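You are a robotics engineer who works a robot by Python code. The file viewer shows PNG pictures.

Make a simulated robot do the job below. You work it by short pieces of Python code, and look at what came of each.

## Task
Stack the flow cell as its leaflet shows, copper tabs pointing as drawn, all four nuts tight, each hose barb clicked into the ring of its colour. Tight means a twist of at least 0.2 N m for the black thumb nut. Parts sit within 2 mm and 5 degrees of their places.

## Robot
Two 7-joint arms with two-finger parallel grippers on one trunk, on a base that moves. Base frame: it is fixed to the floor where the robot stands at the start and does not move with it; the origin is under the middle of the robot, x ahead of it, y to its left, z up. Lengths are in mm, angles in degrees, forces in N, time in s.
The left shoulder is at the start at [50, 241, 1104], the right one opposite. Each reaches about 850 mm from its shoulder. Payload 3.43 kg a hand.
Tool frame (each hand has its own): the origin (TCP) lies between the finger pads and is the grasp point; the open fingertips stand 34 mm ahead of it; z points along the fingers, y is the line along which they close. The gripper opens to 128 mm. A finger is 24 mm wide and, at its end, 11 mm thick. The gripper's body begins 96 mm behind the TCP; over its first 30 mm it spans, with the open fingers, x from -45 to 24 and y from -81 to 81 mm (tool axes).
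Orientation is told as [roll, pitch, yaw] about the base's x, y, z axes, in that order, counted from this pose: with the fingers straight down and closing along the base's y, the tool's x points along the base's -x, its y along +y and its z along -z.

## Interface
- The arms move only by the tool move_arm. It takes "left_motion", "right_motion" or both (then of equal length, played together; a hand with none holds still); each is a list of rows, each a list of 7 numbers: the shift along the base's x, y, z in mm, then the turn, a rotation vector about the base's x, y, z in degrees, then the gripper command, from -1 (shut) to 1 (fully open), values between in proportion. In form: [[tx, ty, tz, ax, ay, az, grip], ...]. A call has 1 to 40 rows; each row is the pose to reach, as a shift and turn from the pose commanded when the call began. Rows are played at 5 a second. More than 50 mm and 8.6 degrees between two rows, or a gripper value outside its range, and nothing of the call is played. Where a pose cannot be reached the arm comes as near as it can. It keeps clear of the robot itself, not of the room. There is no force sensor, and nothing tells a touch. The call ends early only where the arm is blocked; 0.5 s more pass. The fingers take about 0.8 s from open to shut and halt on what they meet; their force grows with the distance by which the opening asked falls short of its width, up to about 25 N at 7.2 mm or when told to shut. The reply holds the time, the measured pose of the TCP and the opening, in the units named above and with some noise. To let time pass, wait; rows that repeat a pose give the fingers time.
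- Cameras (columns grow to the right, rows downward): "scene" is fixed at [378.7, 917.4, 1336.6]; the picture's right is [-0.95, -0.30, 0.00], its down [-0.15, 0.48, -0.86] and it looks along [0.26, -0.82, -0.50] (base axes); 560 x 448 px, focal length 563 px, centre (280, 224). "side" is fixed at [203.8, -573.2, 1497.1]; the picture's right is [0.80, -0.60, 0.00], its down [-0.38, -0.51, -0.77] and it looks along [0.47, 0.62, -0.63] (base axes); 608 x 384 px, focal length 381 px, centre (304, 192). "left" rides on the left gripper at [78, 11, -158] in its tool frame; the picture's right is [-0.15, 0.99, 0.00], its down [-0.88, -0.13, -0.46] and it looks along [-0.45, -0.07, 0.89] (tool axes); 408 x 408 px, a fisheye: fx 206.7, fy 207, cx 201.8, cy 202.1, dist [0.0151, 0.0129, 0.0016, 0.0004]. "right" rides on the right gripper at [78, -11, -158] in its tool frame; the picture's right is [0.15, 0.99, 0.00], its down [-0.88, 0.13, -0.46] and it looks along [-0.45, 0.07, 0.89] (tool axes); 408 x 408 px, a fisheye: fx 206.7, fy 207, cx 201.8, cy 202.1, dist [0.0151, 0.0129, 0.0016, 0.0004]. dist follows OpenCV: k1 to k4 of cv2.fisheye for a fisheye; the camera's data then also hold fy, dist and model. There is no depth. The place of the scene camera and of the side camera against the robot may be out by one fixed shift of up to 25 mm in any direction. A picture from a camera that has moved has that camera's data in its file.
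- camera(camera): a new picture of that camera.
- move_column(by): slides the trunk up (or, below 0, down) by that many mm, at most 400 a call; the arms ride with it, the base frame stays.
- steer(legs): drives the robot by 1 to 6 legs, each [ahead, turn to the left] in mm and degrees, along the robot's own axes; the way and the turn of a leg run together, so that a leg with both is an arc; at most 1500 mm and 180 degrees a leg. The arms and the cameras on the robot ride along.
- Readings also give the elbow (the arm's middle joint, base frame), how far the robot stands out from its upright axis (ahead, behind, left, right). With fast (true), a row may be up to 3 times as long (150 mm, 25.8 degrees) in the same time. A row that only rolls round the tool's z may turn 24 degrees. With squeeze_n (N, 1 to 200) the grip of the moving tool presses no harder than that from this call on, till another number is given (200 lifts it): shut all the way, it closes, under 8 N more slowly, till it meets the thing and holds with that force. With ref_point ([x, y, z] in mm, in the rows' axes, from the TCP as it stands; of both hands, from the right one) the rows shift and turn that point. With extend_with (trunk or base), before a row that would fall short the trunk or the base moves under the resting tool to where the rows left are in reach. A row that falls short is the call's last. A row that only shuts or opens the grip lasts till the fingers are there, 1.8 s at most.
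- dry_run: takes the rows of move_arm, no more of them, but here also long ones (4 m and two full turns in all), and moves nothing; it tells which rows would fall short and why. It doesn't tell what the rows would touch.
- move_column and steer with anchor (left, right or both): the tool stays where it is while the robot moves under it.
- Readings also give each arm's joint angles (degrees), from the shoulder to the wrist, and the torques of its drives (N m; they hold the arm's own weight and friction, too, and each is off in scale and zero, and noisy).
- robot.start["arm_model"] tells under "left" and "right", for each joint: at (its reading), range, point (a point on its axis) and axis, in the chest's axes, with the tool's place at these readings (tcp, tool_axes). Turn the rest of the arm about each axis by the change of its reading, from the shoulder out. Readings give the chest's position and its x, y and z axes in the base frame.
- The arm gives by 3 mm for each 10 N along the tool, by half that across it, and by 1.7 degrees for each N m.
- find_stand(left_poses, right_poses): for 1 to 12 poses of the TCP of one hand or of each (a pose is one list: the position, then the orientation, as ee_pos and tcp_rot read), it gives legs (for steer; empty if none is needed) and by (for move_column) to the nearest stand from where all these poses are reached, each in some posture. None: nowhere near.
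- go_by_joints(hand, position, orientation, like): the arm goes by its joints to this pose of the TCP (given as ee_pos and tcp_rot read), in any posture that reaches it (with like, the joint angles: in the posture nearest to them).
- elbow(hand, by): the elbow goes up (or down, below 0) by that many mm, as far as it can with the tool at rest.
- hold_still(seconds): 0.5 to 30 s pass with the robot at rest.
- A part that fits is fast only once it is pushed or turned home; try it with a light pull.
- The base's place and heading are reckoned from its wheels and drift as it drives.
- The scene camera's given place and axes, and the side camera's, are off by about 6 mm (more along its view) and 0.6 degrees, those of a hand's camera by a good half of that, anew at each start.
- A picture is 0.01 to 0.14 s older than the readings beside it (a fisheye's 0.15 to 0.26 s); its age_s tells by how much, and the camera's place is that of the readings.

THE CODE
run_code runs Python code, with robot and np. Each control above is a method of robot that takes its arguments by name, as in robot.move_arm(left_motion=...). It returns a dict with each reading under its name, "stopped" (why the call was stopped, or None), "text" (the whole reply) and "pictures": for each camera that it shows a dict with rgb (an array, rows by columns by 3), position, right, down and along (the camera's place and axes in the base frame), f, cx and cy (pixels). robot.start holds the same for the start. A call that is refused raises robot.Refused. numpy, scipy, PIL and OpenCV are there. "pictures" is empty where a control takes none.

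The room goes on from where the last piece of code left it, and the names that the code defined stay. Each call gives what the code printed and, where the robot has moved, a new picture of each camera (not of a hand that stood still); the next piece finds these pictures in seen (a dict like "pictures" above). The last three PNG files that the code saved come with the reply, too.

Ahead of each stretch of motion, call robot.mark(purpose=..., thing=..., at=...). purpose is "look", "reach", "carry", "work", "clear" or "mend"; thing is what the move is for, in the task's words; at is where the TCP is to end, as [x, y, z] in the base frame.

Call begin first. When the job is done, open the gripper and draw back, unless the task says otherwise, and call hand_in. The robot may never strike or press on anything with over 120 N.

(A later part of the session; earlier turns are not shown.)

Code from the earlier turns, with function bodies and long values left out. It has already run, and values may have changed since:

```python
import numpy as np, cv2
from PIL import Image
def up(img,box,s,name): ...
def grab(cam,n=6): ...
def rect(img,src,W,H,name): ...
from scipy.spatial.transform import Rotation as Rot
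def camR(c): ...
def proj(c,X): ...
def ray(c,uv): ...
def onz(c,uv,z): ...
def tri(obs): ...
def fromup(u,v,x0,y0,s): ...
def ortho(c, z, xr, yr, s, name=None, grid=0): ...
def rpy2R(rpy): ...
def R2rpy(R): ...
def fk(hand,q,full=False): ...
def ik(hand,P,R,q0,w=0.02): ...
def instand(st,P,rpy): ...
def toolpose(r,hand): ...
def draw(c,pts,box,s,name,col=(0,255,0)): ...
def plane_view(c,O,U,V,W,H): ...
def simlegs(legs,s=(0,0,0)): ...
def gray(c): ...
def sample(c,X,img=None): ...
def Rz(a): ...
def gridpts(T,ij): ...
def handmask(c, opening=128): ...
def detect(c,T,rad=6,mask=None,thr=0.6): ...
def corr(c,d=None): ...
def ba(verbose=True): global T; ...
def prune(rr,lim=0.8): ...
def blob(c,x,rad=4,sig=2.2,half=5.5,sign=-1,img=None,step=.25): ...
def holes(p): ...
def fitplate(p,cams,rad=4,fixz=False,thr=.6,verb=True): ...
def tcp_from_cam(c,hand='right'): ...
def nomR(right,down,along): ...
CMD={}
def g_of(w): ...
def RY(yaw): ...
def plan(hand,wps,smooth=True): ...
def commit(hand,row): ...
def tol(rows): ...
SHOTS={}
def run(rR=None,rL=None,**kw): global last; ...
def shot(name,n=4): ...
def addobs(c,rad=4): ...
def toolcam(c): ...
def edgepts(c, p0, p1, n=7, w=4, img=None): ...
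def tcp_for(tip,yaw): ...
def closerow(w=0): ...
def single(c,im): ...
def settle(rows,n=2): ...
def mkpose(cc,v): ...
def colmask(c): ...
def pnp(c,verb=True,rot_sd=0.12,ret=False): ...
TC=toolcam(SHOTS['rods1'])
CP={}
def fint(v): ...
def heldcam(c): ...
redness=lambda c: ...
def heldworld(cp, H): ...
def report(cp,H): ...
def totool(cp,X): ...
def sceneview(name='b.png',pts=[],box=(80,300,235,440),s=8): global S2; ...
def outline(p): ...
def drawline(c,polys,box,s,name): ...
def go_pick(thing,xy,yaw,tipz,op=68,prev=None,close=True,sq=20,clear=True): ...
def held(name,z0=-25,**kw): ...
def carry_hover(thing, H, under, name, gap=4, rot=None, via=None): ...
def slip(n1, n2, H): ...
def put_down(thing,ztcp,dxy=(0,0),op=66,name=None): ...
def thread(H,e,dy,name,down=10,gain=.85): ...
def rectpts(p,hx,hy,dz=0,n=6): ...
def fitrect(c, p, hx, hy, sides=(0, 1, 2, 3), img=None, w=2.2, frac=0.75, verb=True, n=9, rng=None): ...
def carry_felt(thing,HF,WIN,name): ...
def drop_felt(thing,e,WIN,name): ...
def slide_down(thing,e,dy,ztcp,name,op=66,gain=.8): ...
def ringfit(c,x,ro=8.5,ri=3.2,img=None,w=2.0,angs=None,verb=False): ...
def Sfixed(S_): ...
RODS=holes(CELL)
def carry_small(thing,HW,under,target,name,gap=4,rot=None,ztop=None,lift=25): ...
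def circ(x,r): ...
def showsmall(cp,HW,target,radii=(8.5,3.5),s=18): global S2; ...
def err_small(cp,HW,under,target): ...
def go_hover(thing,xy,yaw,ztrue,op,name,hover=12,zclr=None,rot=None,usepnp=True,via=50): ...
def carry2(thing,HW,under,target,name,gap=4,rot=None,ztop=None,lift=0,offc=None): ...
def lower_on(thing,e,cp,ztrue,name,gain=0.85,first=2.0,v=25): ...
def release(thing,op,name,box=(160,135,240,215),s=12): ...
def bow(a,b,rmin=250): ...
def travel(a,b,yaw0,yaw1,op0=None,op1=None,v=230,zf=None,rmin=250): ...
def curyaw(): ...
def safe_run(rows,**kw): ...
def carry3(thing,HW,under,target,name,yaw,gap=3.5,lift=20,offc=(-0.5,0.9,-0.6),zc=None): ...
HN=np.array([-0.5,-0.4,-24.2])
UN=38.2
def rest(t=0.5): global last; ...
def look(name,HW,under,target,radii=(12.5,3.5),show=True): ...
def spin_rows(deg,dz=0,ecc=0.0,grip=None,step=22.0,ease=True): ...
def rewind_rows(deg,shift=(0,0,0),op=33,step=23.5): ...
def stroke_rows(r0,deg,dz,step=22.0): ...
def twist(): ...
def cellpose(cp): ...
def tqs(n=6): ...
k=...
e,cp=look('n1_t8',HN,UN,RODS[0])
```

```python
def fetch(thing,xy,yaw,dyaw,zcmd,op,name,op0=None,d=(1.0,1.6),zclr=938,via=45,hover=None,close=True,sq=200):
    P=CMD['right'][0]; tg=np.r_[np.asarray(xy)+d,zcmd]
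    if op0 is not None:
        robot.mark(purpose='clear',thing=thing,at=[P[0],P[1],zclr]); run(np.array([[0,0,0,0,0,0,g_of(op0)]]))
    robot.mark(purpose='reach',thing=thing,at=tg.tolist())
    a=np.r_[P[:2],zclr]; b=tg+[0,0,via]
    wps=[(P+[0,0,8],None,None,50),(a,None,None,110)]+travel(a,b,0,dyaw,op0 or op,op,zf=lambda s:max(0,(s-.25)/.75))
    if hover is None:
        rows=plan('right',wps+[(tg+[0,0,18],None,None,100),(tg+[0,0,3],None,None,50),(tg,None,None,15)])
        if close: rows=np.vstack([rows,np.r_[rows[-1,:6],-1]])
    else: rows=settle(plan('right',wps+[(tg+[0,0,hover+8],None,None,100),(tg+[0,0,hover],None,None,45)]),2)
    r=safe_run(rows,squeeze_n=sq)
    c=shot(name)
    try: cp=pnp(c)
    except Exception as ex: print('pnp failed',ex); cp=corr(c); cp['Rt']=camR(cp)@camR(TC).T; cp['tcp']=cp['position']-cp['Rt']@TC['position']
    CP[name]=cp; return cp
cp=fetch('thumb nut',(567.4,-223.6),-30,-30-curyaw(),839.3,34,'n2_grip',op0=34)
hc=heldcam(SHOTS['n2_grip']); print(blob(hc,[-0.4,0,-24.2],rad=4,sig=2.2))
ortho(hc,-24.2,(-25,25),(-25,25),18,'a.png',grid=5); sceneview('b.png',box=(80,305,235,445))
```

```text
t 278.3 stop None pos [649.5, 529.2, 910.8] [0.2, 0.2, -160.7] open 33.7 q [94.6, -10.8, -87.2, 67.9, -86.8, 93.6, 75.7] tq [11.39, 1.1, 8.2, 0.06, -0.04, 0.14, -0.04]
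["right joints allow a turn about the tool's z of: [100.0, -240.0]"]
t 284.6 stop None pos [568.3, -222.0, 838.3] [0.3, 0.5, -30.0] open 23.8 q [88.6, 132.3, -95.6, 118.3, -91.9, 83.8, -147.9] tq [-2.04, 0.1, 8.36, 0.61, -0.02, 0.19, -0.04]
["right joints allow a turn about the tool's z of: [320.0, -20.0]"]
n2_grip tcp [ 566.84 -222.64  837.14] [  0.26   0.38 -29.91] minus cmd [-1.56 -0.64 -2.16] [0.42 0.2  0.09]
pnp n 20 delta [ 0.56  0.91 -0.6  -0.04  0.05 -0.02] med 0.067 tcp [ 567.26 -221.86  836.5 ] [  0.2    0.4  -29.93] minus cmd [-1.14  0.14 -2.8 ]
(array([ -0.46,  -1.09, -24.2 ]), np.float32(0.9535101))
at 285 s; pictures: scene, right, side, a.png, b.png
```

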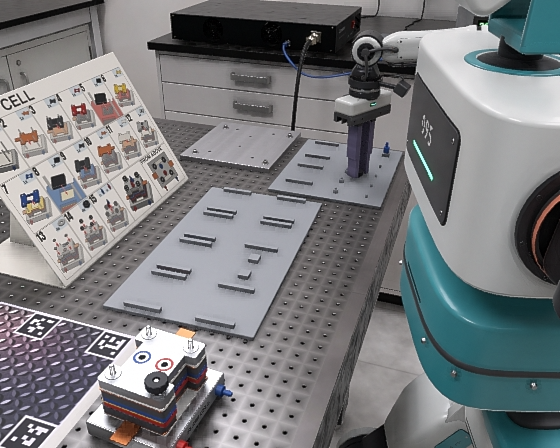

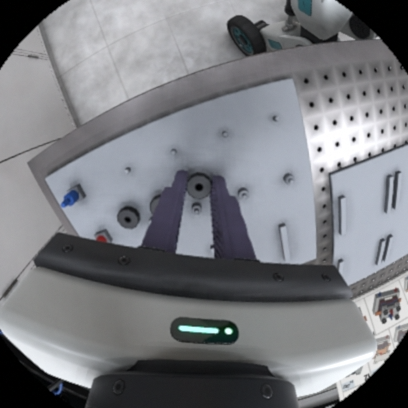

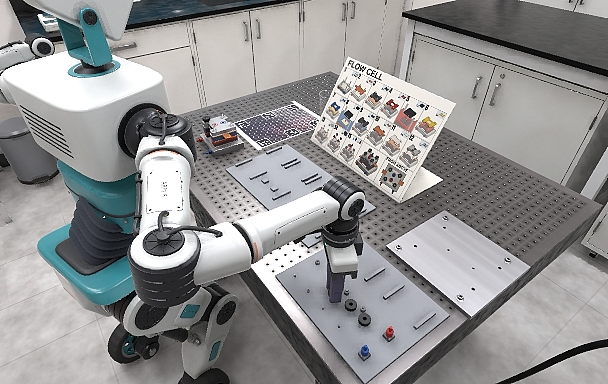

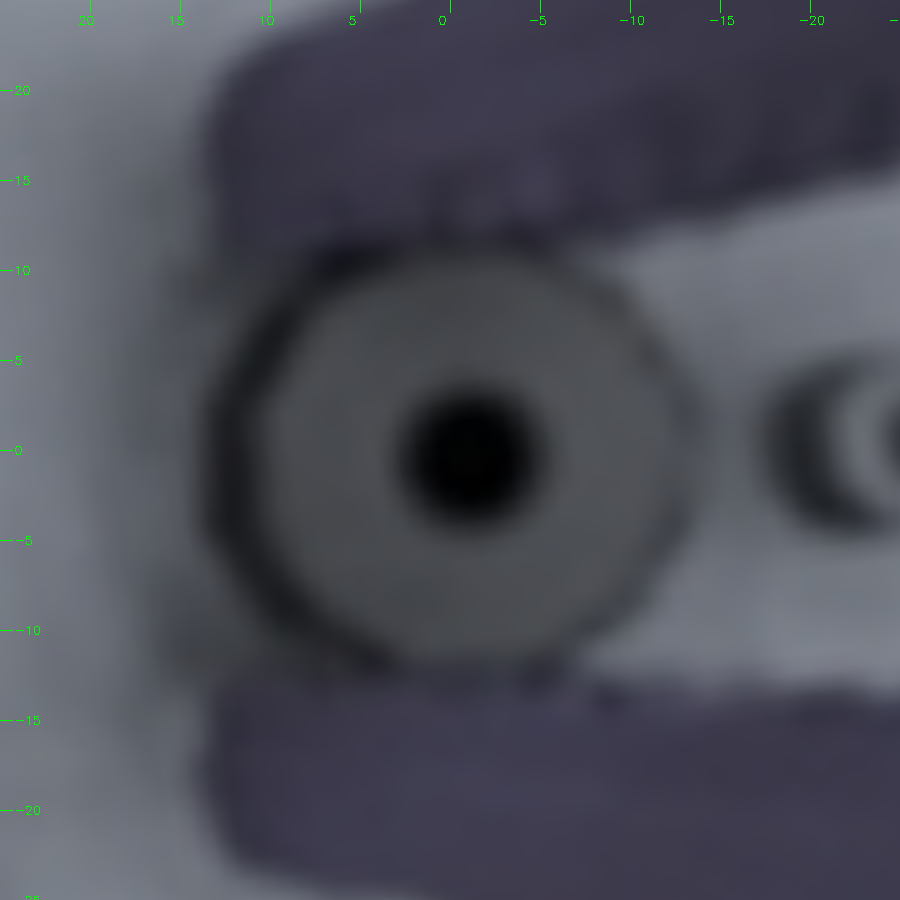

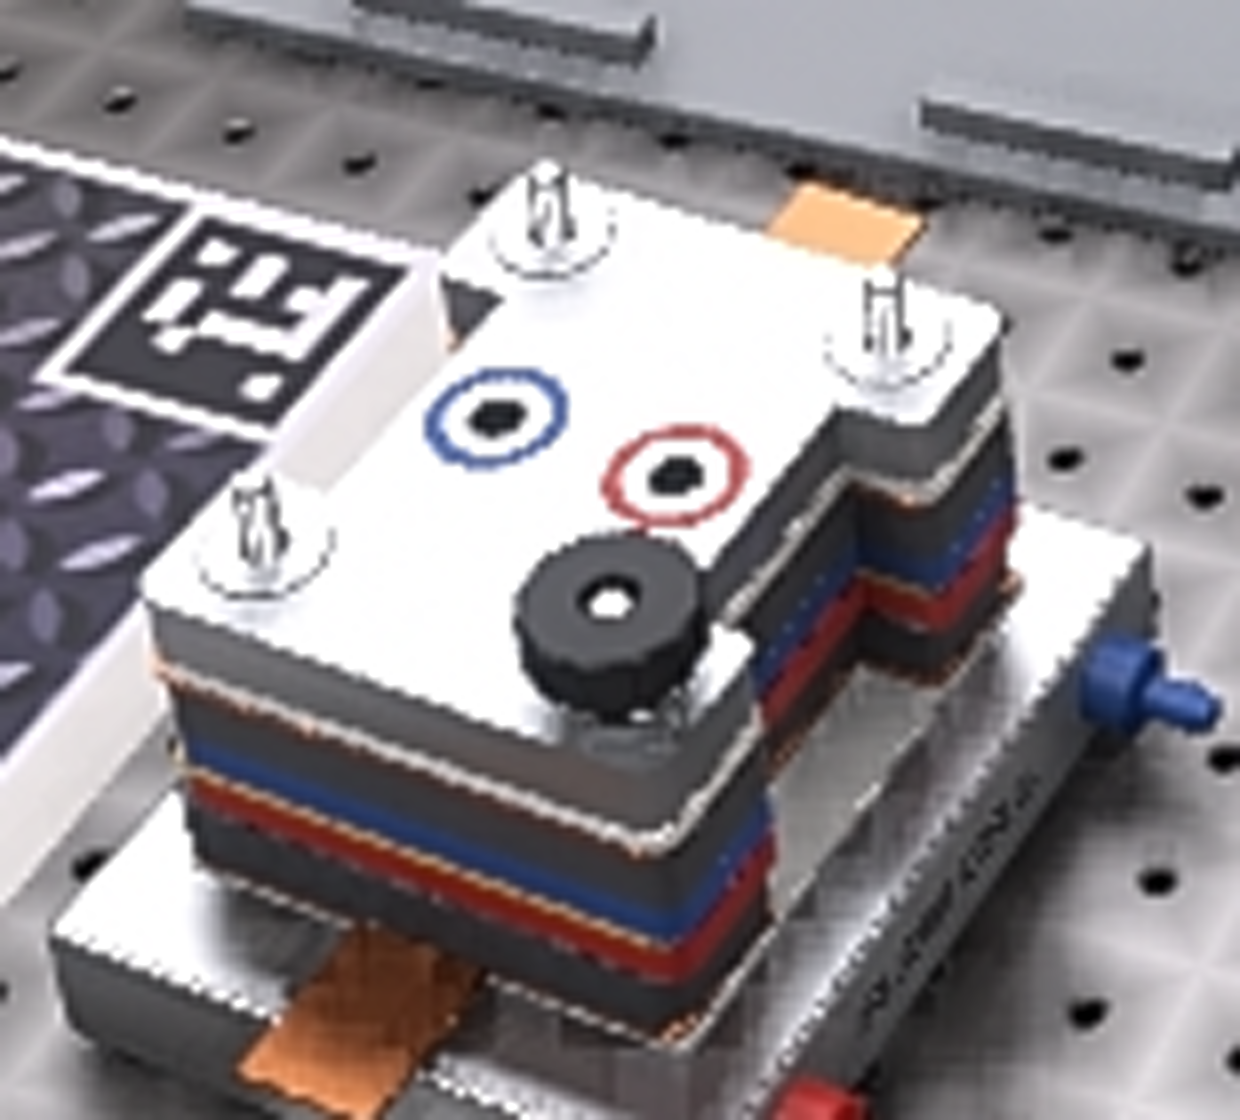

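```python
def carry4(thing,HW,under,target,name,yaw,gap=3.0,lift=20,offc=(-1.3,-1.8,-2.1),zc=None,tilt=None):
    P=CMD['right'][0]; y0=curyaw(); dy=(yaw-y0); Rw=RY(yaw)@RY(-90).T
    tg=np.r_[target[:2],target[2]+gap+under]-Rw@np.r_[HW[:2],0]-np.asarray(offc)
    robot.mark(purpose='carry',thing=thing,at=tg.tolist())
    zc=zc or tg[2]+14
    a=P+[0,0,lift+18]
    wps=[(P+[0,0,lift],None,None,70),(a,None,None,120)]+travel(a,np.r_[tg[:2],zc],0,dy,zf=lambda s:np.sin(min(s/.7,1)*np.pi/2))+[(tg+[0,0,4],None,None,55),(tg,None,None,20)]
    rows=plan('right',wps)
    if tilt is not None:
        for i,rw in enumerate(rows):
            rw[3:6]=(Rot.from_rotvec(rw[3:6],degrees=True)*Rot.from_rotvec(Rz(y0)@np.r_[tilt,0]*min(1,i/6),degrees=True)).as_rotvec(degrees=True)
    r=safe_run(rows); CMD['right'][1]=RY(yaw); rest()
    c=shot(name); cp=pnp(c); CP[name]=cp
    return err_small(cp,HW,under,target),cp
HN=np.array([-0.46,-1.05,-24.0]); UN=38.0
e,cp=carry4('thumb nut',HN,UN,RODS[2],'n2_over',76,tilt=(-0.15,-0.22))
print(cellpose(cp)); showsmall(cp,HN,RODS[2],radii=(12.5,3.5))
```

```text
t 289.9 stop None pos [702.3, 452.9, 925.3] [-0.2, 0.1, 75.9] open 23.8 q [92.3, 3.9, -82.2, 78.7, -89.5, 98.4, -164.7] tq [11.51, 0.73, 8.91, 0.61, -0.01, 0.16, -0.01]
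["right joints allow a turn about the tool's z of: [340.0, 0.0]"]
t 290.4 pos [702.2, 452.7, 925.3] [-0.2, 0.1, 75.9] open 23.8 tq [12.0, 0.21, 8.63, 0.36, -0.02, 0.17, -0.02]
n2_over tcp [702.36 453.7  925.57] [-0.14  0.08 75.83] minus cmd [ 1.24 -0.2  -1.03] [-0.11 -0.12 -0.17]
pnp n 87 delta [-2.56 -2.85 -0.57  0.26 -0.16  0.11] med 0.103 tcp [700.09 451.61 925.37] [-0.23 -0.22 75.95] minus cmd [-1.03 -2.29 -1.23]
underside minus target [ 0.46 -0.39  3.88]
[(array([660.2 , 493.03]), 0.43), (array([688.78, 490.04]), 0.47)]
at 290 s; pictures: scene, right, side, a.png, b.png
```

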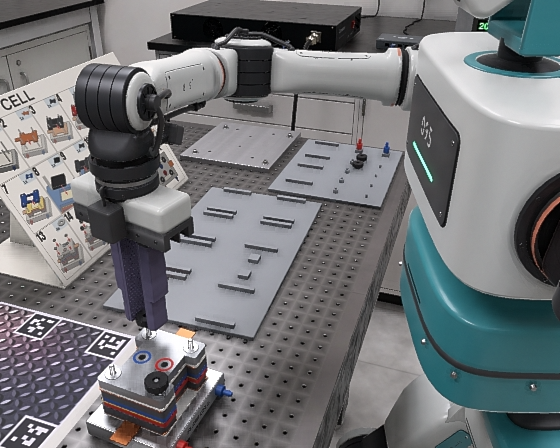

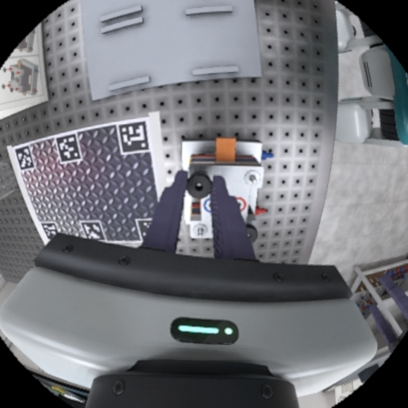

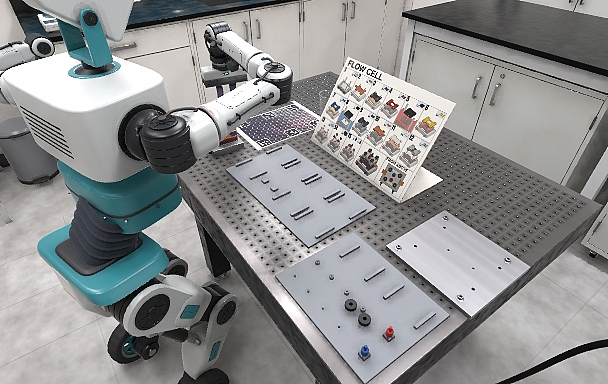

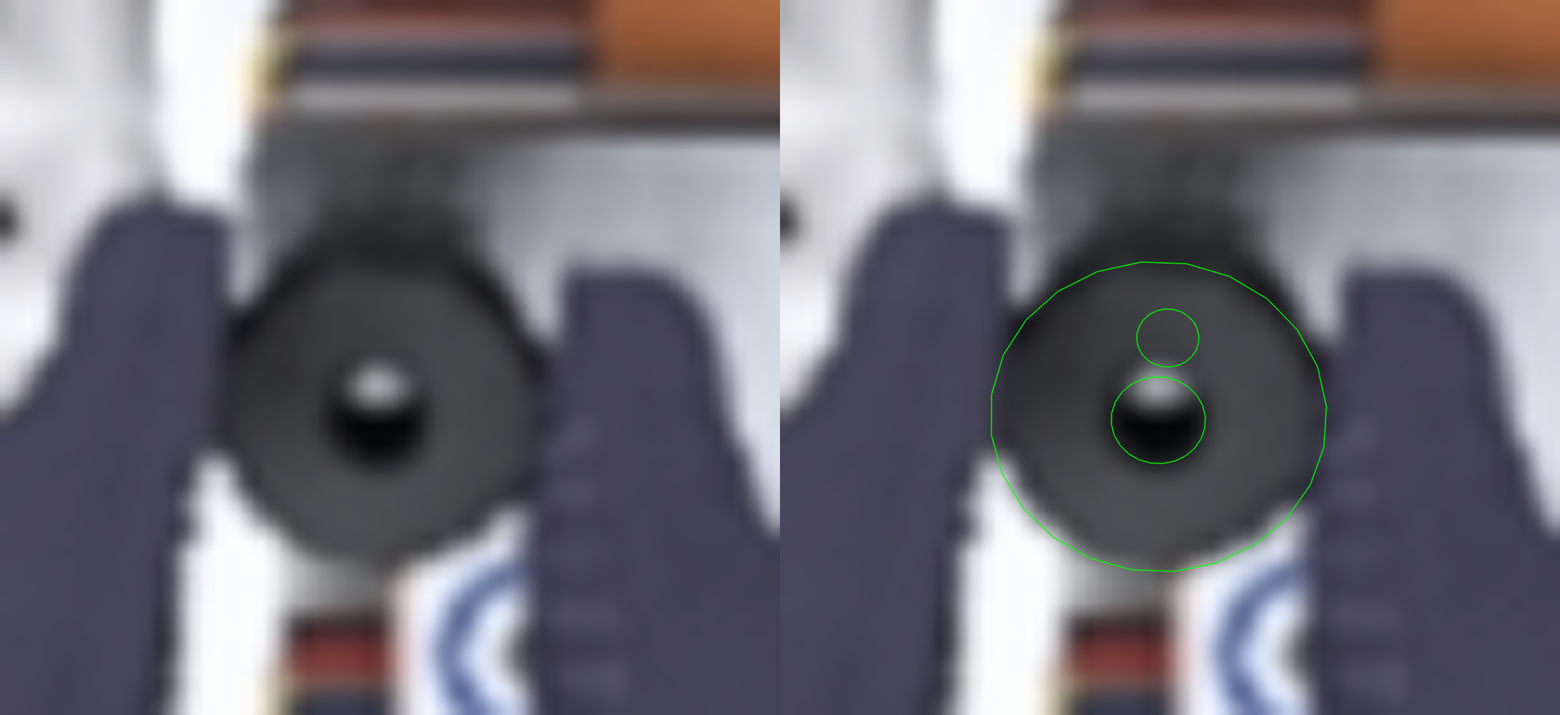

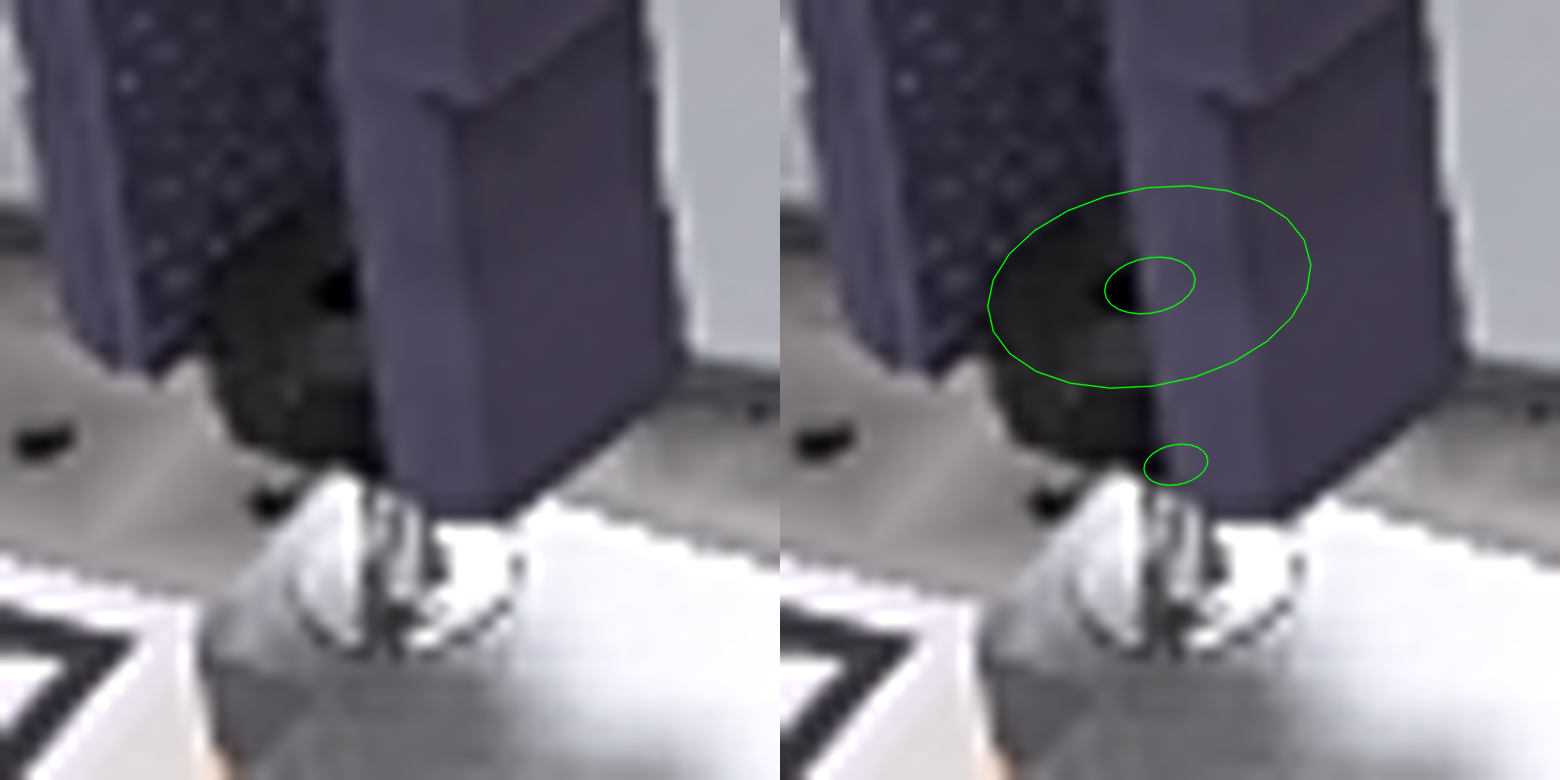

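```python
def nut_on(e,rod,name,press=2.5,gain=0.85):
    P=CMD['right'][0]; q=P-np.r_[gain*e[:2],0]; tg=q-[0,0,e[2]+8+press]
    robot.mark(purpose='carry',thing='thumb nut',at=tg.tolist())
    r=run(plan('right',[(q-[0,0,1],None,None,12),(q-[0,0,e[2]+2],None,None,12),(tg,None,None,18)])); rest()
    return look(name,HN,UN,rod)
e,cp=nut_on(e,RODS[2],'n2_on')
```

```text
t 292.3 stop None pos [701.5, 453.0, 914.1] [-0.2, 0.0, 75.9] open 23.6 q [91.1, 4.1, -83.0, 79.3, -90.4, 97.3, -164.5] tq [9.34, -0.5, 6.2, 0.41, -0.1, -0.09, -0.05]
["right joints allow a turn about the tool's z of: [330.0, 0.0]"]
t 292.9 pos [701.5, 453.0, 914.1] [-0.2, 0.0, 75.9] open 23.6 tq [9.72, -0.14, 6.39, 0.51, 0.01, -0.03, -0.07]
n2_on tcp [701.27 453.04 914.5 ] [-0.23 -0.03 75.83] minus cmd [ 0.53 -1.19  2.28] [-0.02 -0.23 -0.17]
pnp n 79 delta [-2.18 -1.94 -1.59  0.22 -0.11  0.07] med 0.096 tcp [699.31 451.73 913.22] [-0.28 -0.27 75.9 ] minus cmd [-1.43 -2.5   1.  ]
underside minus target [-0.29 -0.25 -8.27]
held [  1.56  -3.88 -24.  ]
at 294 s; pictures: scene, right, side, a.png, b.png
```

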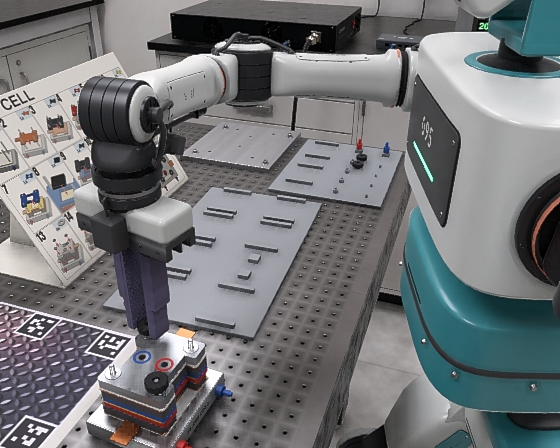

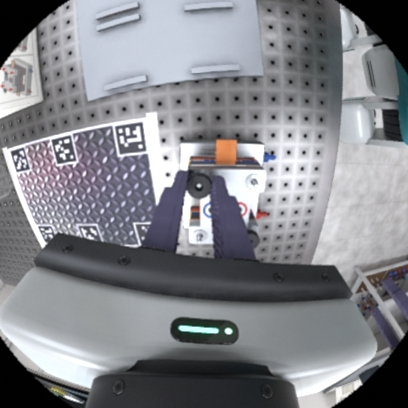

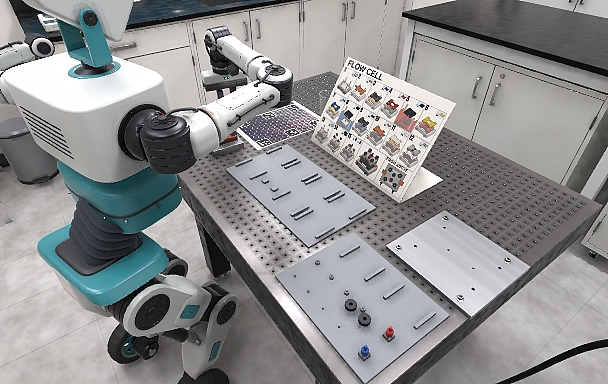

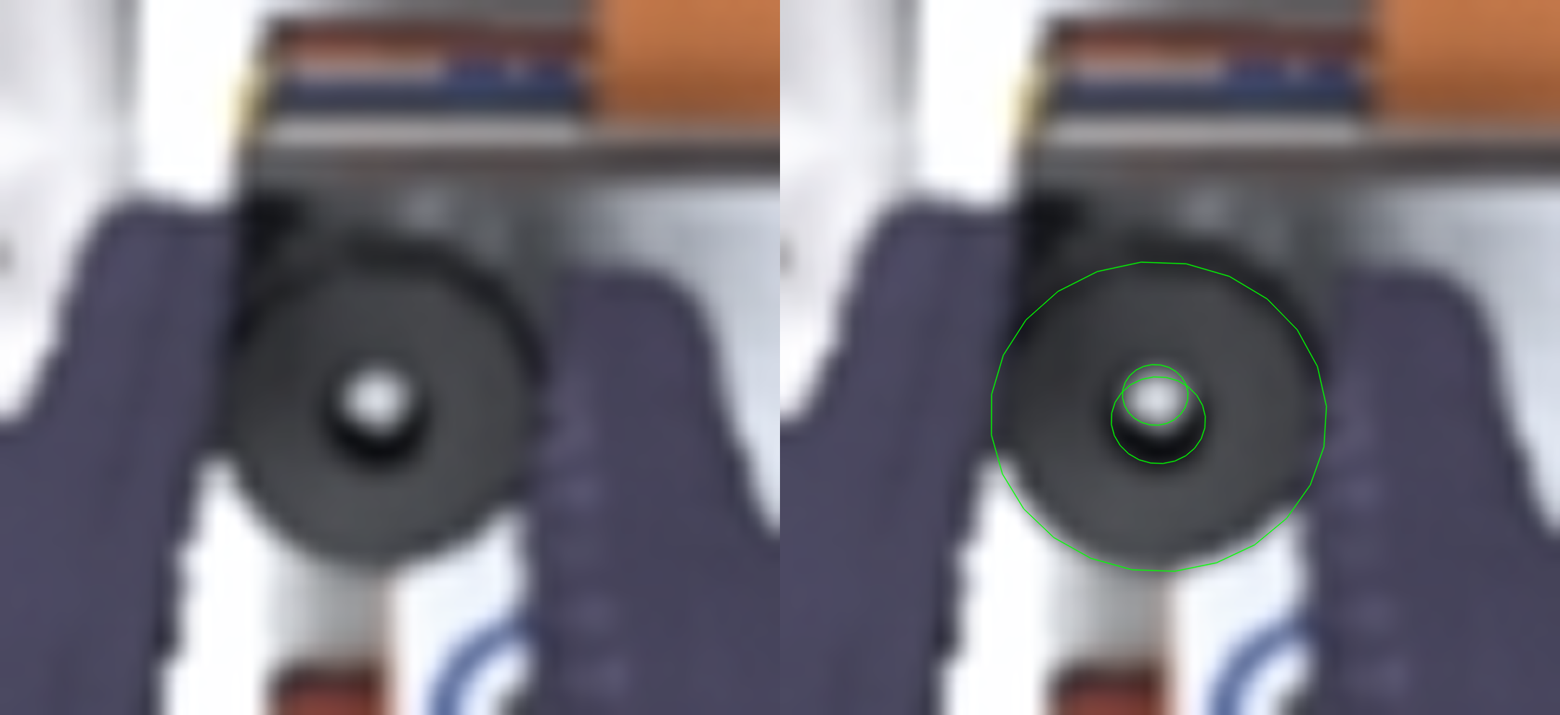

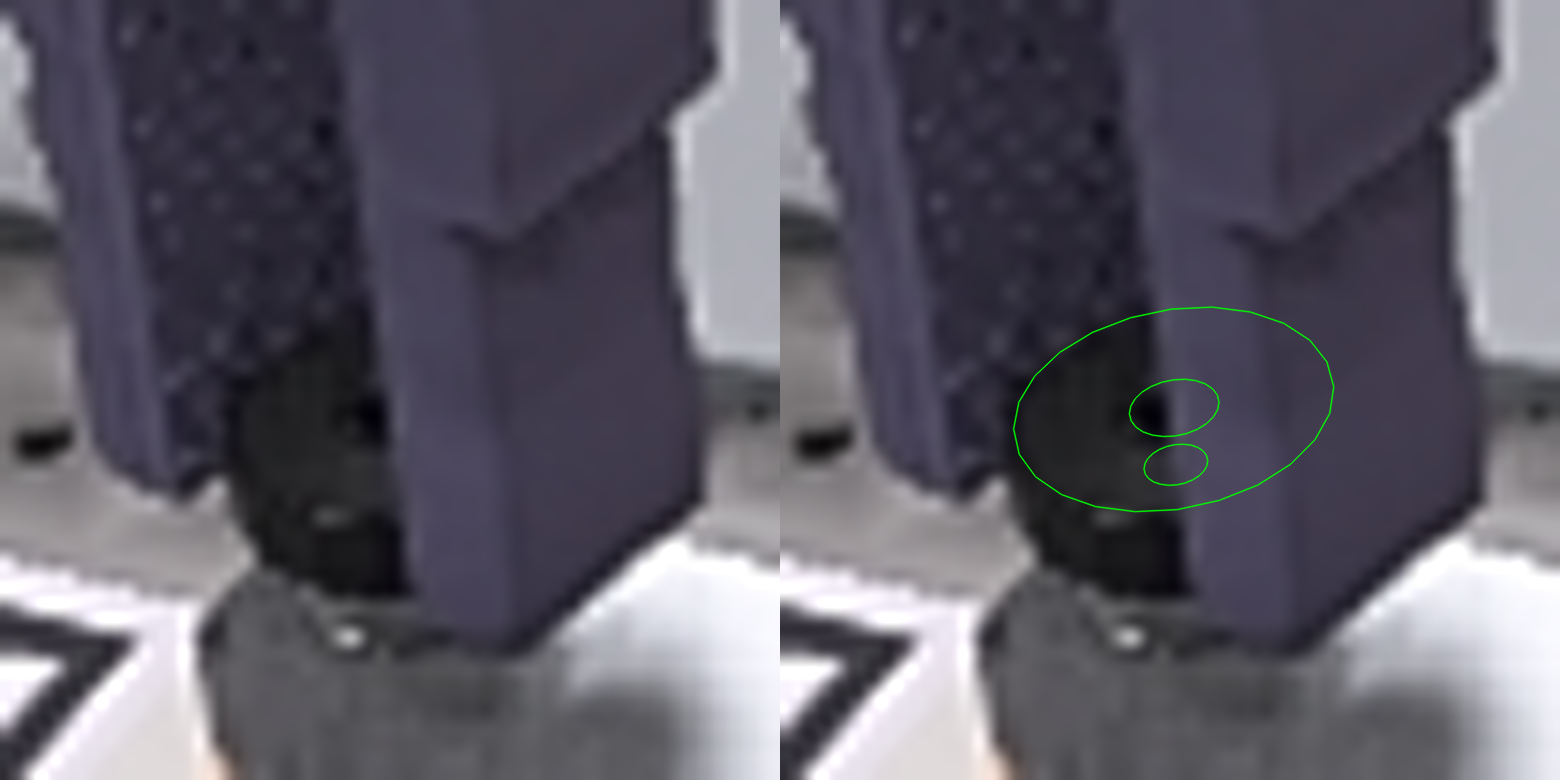

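```python
def run_down(name,rod,ecc=0.0):
    P=CMD['right'][0]
    robot.mark(purpose='work',thing='thumb nut',at=(P-[0,0,1]).tolist())
    ev=CMD['right'][1]@np.array([ecc,0,0]); C0=P[:2]+ev[:2]
    r=safe_run(spin_rows(-330,0,ecc)); print(twist())
    for k in range(2):
        if twist()[0]>0.25: break
        a=rewind_rows(330,np.r_[C0-CMD['right'][0][:2],1.6 if k==0 else 0]); b=stroke_rows(a[-1],-330,-1.15)
        r=safe_run(np.vstack([a,b])); print(twist())
    e,cp=look(name,HN,UN,rod); print(cellpose(cp)); return e,cp
e,cp=run_down('n2_t3',RODS[2])
```

```text
t 298.2 stop None pos [701.3, 453.0, 911.8] [-0.2, 0.2, 106.2] open 23.5 q [91.5, 4.0, -83.7, 79.2, -89.9, 96.9, 165.2] tq [10.54, -2.07, 7.15, 0.94, 0.24, -0.11, 0.01]
["right joints allow a turn about the tool's z of: [0.0, -330.0]"]
(0.01, np.float64(0.2), 23.5)
t 307.1 stop None pos [701.2, 453.1, 913.0] [-0.2, 0.3, 105.6] open 24.9 q [92.5, 4.1, -84.9, 79.3, -88.8, 95.9, 165.7] tq [11.1, -1.74, 7.79, 1.5, 0.36, -0.14, -0.03]
["right joints allow a turn about the tool's z of: [0.0, -330.0]"]
(-0.03, np.float64(-0.4), 24.9)
t 315.8 stop None pos [701.0, 453.2, 909.9] [-0.1, 0.0, 105.9] open 24.5 q [91.7, 4.4, -84.5, 79.6, -89.4, 95.8, 165.6] tq [11.62, 1.11, 8.02, 1.27, 0.35, 0.85, 0.14]
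["right joints allow a turn about the tool's z of: [0.0, -330.0]"]
(0.14, np.float64(-0.1), 24.5)
n2_t3 tcp [700.96 454.3  911.7 ] [ -0.14  -0.02 105.87] minus cmd [0.22 0.07 0.18] [ 0.06 -0.13 -0.13]
pnp n 90 delta [ 4.97  0.13 -1.95  0.09  0.06  4.74] med 0.102 tcp [700.02 452.02 909.89] [ -0.11  -0.12 110.62] minus cmd [-0.71 -2.2  -1.63]
underside minus target [ -0.4    0.26 -11.6 ]
held None
[(array([659.22, 492.69]), 0.39), (array([689.5 , 489.84]), 0.97)]
at 316 s; pictures: scene, right, side, a.png, b.png
```

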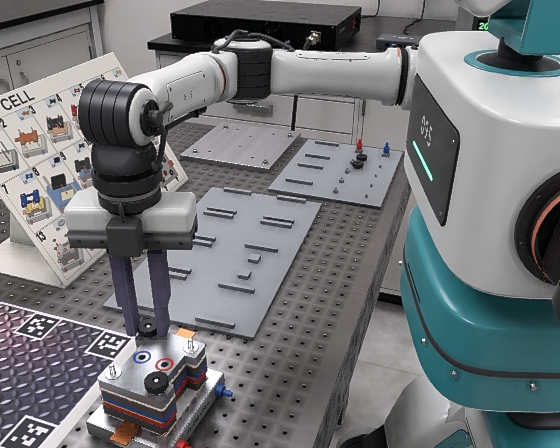

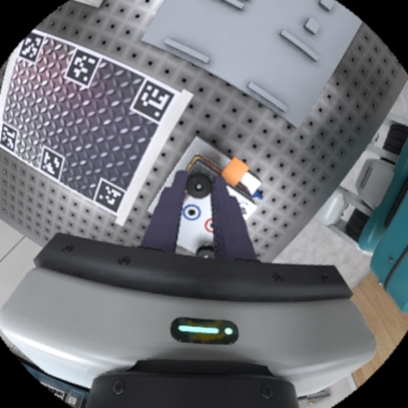

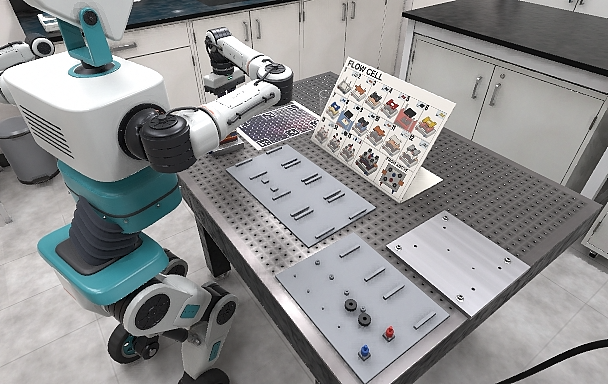

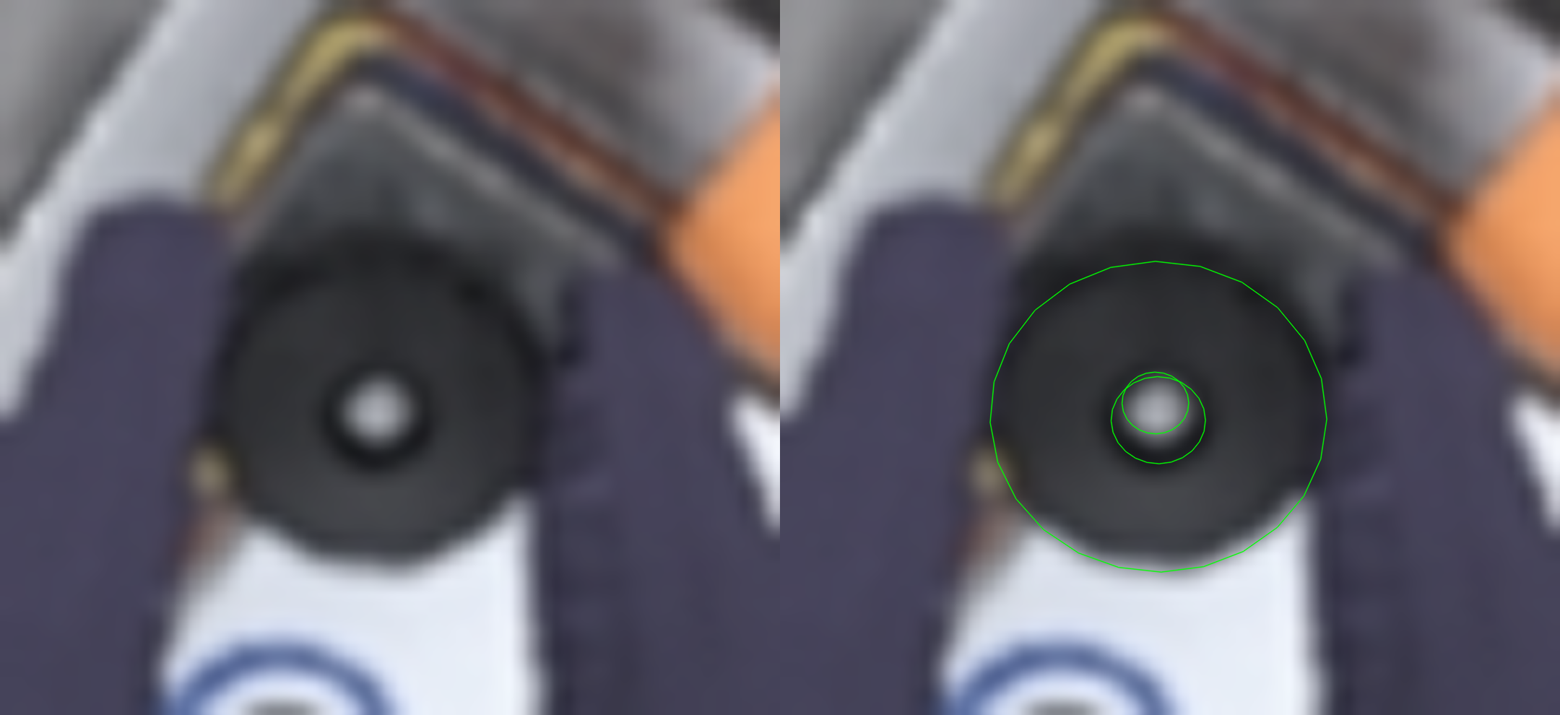

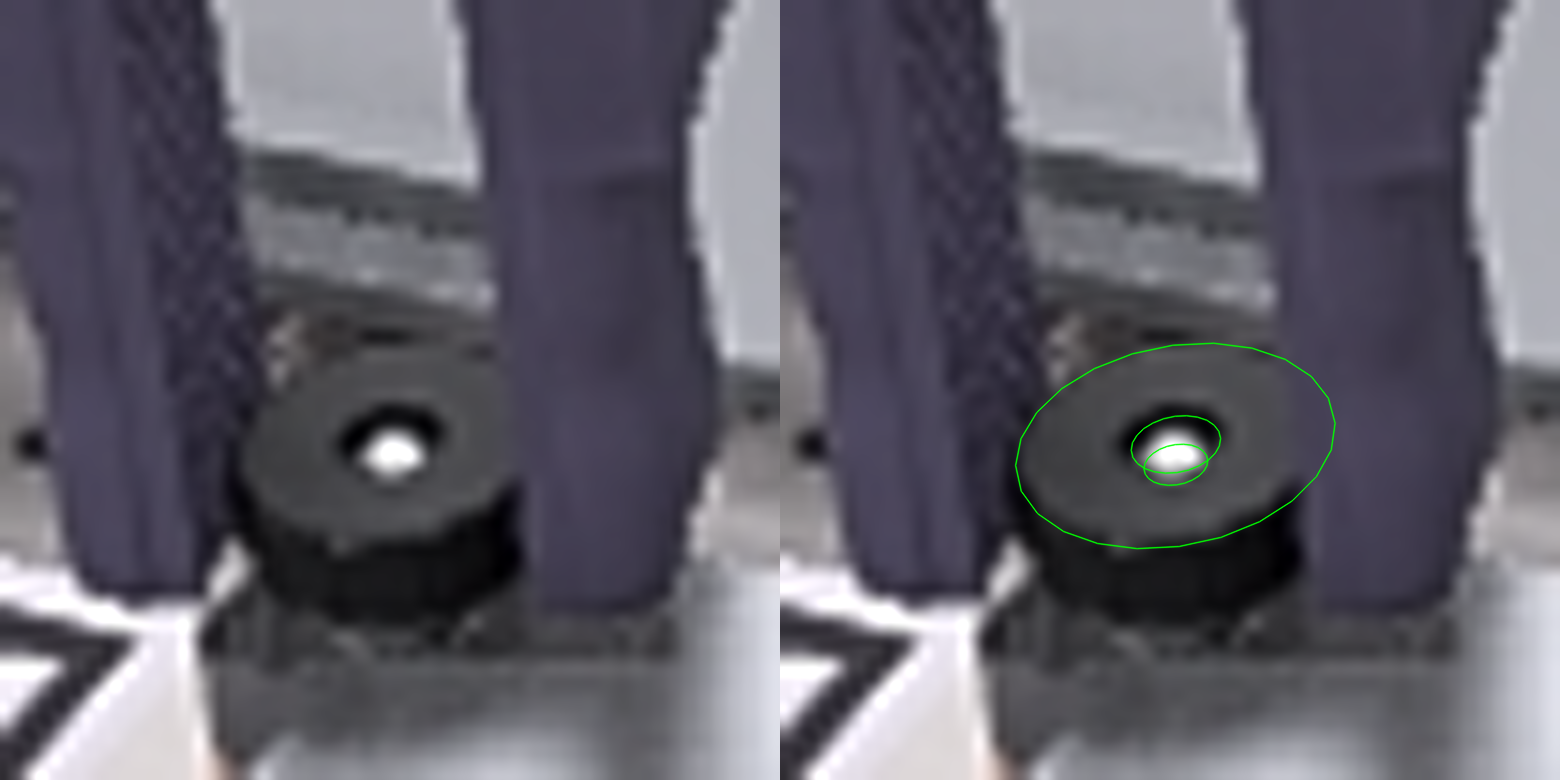

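```python
def tighten(name,rod,back=300,first=120):
    P=CMD['right'][0]
    robot.mark(purpose='work',thing='thumb nut',at=(P-[0,0,0.6]).tolist())
    a=rewind_rows(back); b=stroke_rows(a[-1],-first,-first*.003,step=18)
    r=safe_run(np.vstack([a,b])); tot=first; log=[(tot,)+twist()]
    while tot+30<=back:
        if twist()[0]>=0.40: break
        r=run(spin_rows(-30,-0.08,step=10,ease=False)); tot+=30; log.append((tot,)+twist())
        if max(l[1] for l in log)>=0.36 and log[-1][3]>log[-2][3]+0.6: break
    rest(); log.append(('rest',)+twist())
    for l in log: print(l)
    e,cp=look(name,HN,UN,rod); print(cellpose(cp)); return e,cp
e,cp=tighten('n2_t4',RODS[2])
```

```text
t 322.0 stop None pos [701.3, 454.2, 909.8] [-0.2, 0.1, -73.5] open 23.3 q [91.6, 4.1, -84.0, 79.0, -89.4, 96.3, -15.3] tq [11.92, 1.89, 7.69, 0.43, 0.0, 0.79, 0.27]
["right joints allow a turn about the tool's z of: [180.0, -150.0]"]
t 323.1 stop None pos [700.9, 453.7, 910.0] [0.0, 0.3, -103.6] open 24.6 q [91.7, 4.5, -84.1, 79.8, -89.6, 95.9, 15.1] tq [11.7, 0.29, 8.67, 1.08, 0.43, 0.28, 0.48]
["right joints allow a turn about the tool's z of: [150.0, -180.0]"]
t 323.6 pos [700.9, 453.7, 910.0] [-0.1, 0.3, -103.6] open 24.6 tq [11.16, -0.05, 8.81, 0.56, 0.44, 0.29, 0.39]
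(120, 0.27, np.float64(0.5), 23.3)
(150, 0.48, np.float64(0.4), 24.6)
('rest', 0.39, np.float64(0.4), 24.6)
n2_t4 tcp [699.7  453.65 910.52] [   0.13    0.3  -103.66] minus cmd [-1.04 -0.58 -0.56] [ 0.26 -0.2   0.34]
pnp n 92 delta [ 1.7   0.6  -1.56 -0.26  0.19  0.1 ] med 0.095 tcp [700.99 453.5  909.34] [   0.01   -0.   -103.56] minus cmd [ 0.25 -0.73 -1.74]
underside minus target [ -0.22  -0.42 -12.16]
held None
[(array([660.07, 492.04]), 0.95), (array([690.06, 489.34]), 0.94)]
at 324 s; pictures: scene, right, side, a.png, b.png
```

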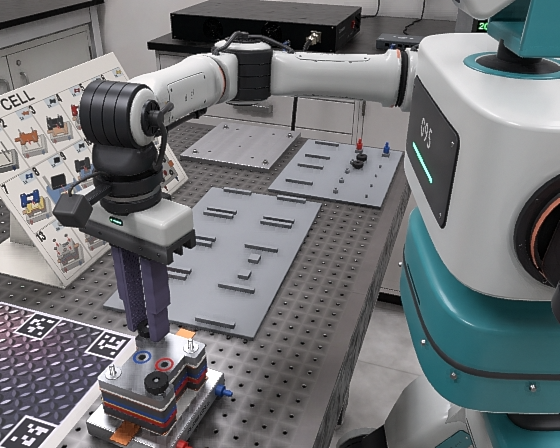

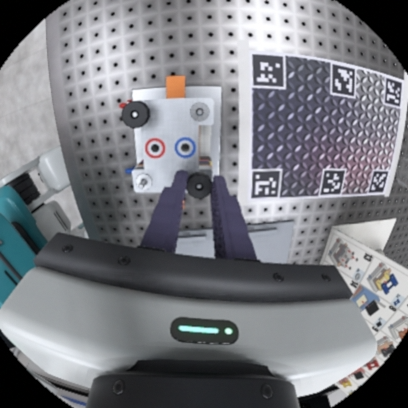

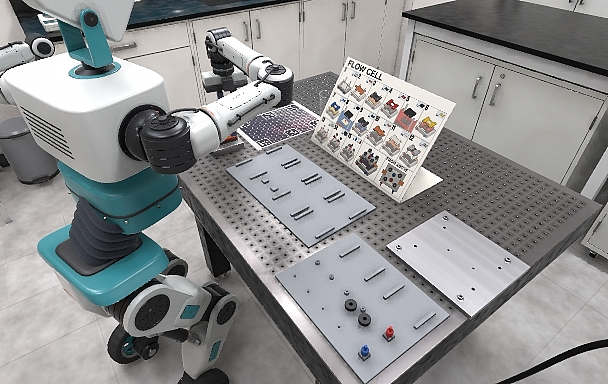

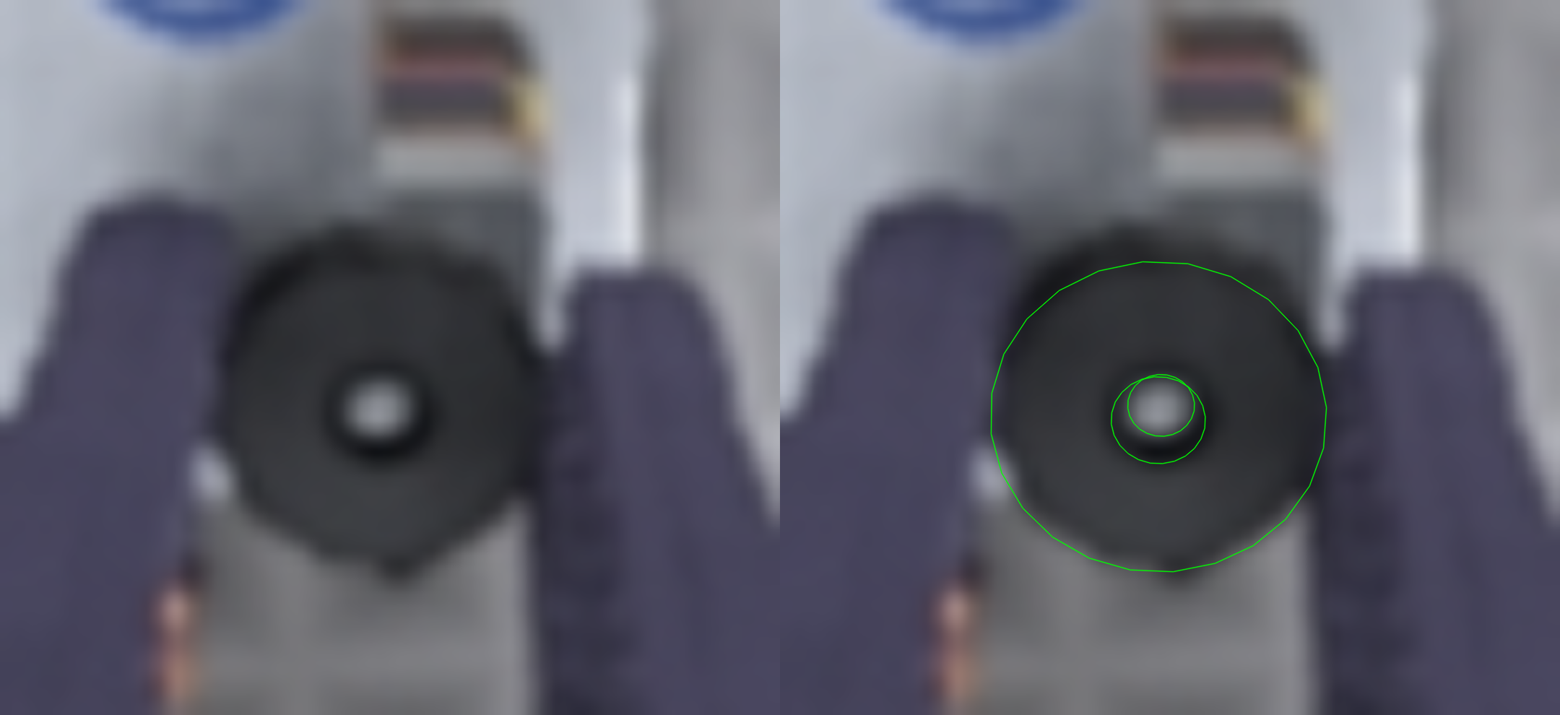

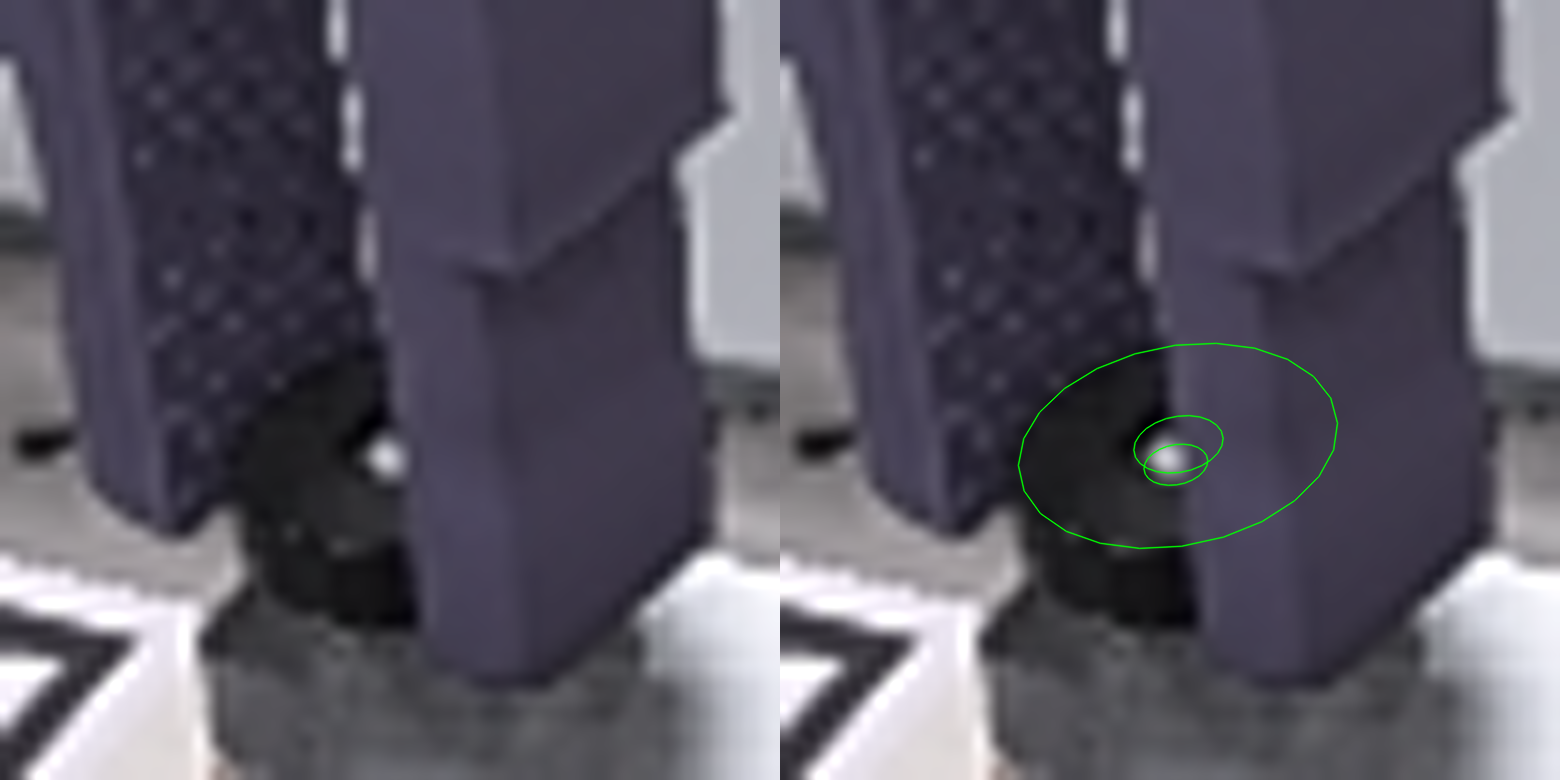

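```python
cp=fetch('thumb nut',(575.1,-268.3),-60,-60-curyaw(),839.3,34,'n3_grip',op0=34)
hc=heldcam(SHOTS['n3_grip']); b=blob(hc,[-0.4,0,-24.0],rad=4,sig=2.2); print(b)
ortho(hc,-24.0,(-25,25),(-25,25),18,'a.png',grid=5); sceneview('b.png',box=(80,305,235,445))
```

```text
t 324.3 stop None pos [701.1, 453.3, 909.9] [0.0, 0.3, -104.2] open 34.0 q [91.7, 4.6, -84.1, 80.0, -89.5, 95.9, 15.8] tq [11.87, -0.47, 8.78, 0.08, -0.03, 0.16, 0.02]
["right joints allow a turn about the tool's z of: [150.0, -180.0]"]
t 330.4 stop None pos [576.2, -266.2, 838.4] [-0.2, 0.0, -60.0] open 25.2 q [85.9, 129.8, -94.6, 108.8, -90.2, 82.0, -124.9] tq [-1.92, 1.34, 8.69, 0.3, -0.02, 0.18, -0.03]
["right joints allow a turn about the tool's z of: [290.0, -40.0]"]
n3_grip tcp [ 576.32 -265.21  838.45] [ -0.31  -0.08 -59.93] minus cmd [ 0.22  1.49 -0.85] [-0.22  0.23  0.07]
pnp n 20 delta [-2.25 -1.   -1.72  0.01 -0.39 -0.16] med 0.089 tcp [ 574.96 -266.31  837.02] [  0.03  -0.26 -60.1 ] minus cmd [-1.14  0.39 -2.28]
(array([ -0.3,  -0.9, -24. ]), np.float32(0.94605273))
at 330 s; pictures: scene, right, side, a.png, b.png
```

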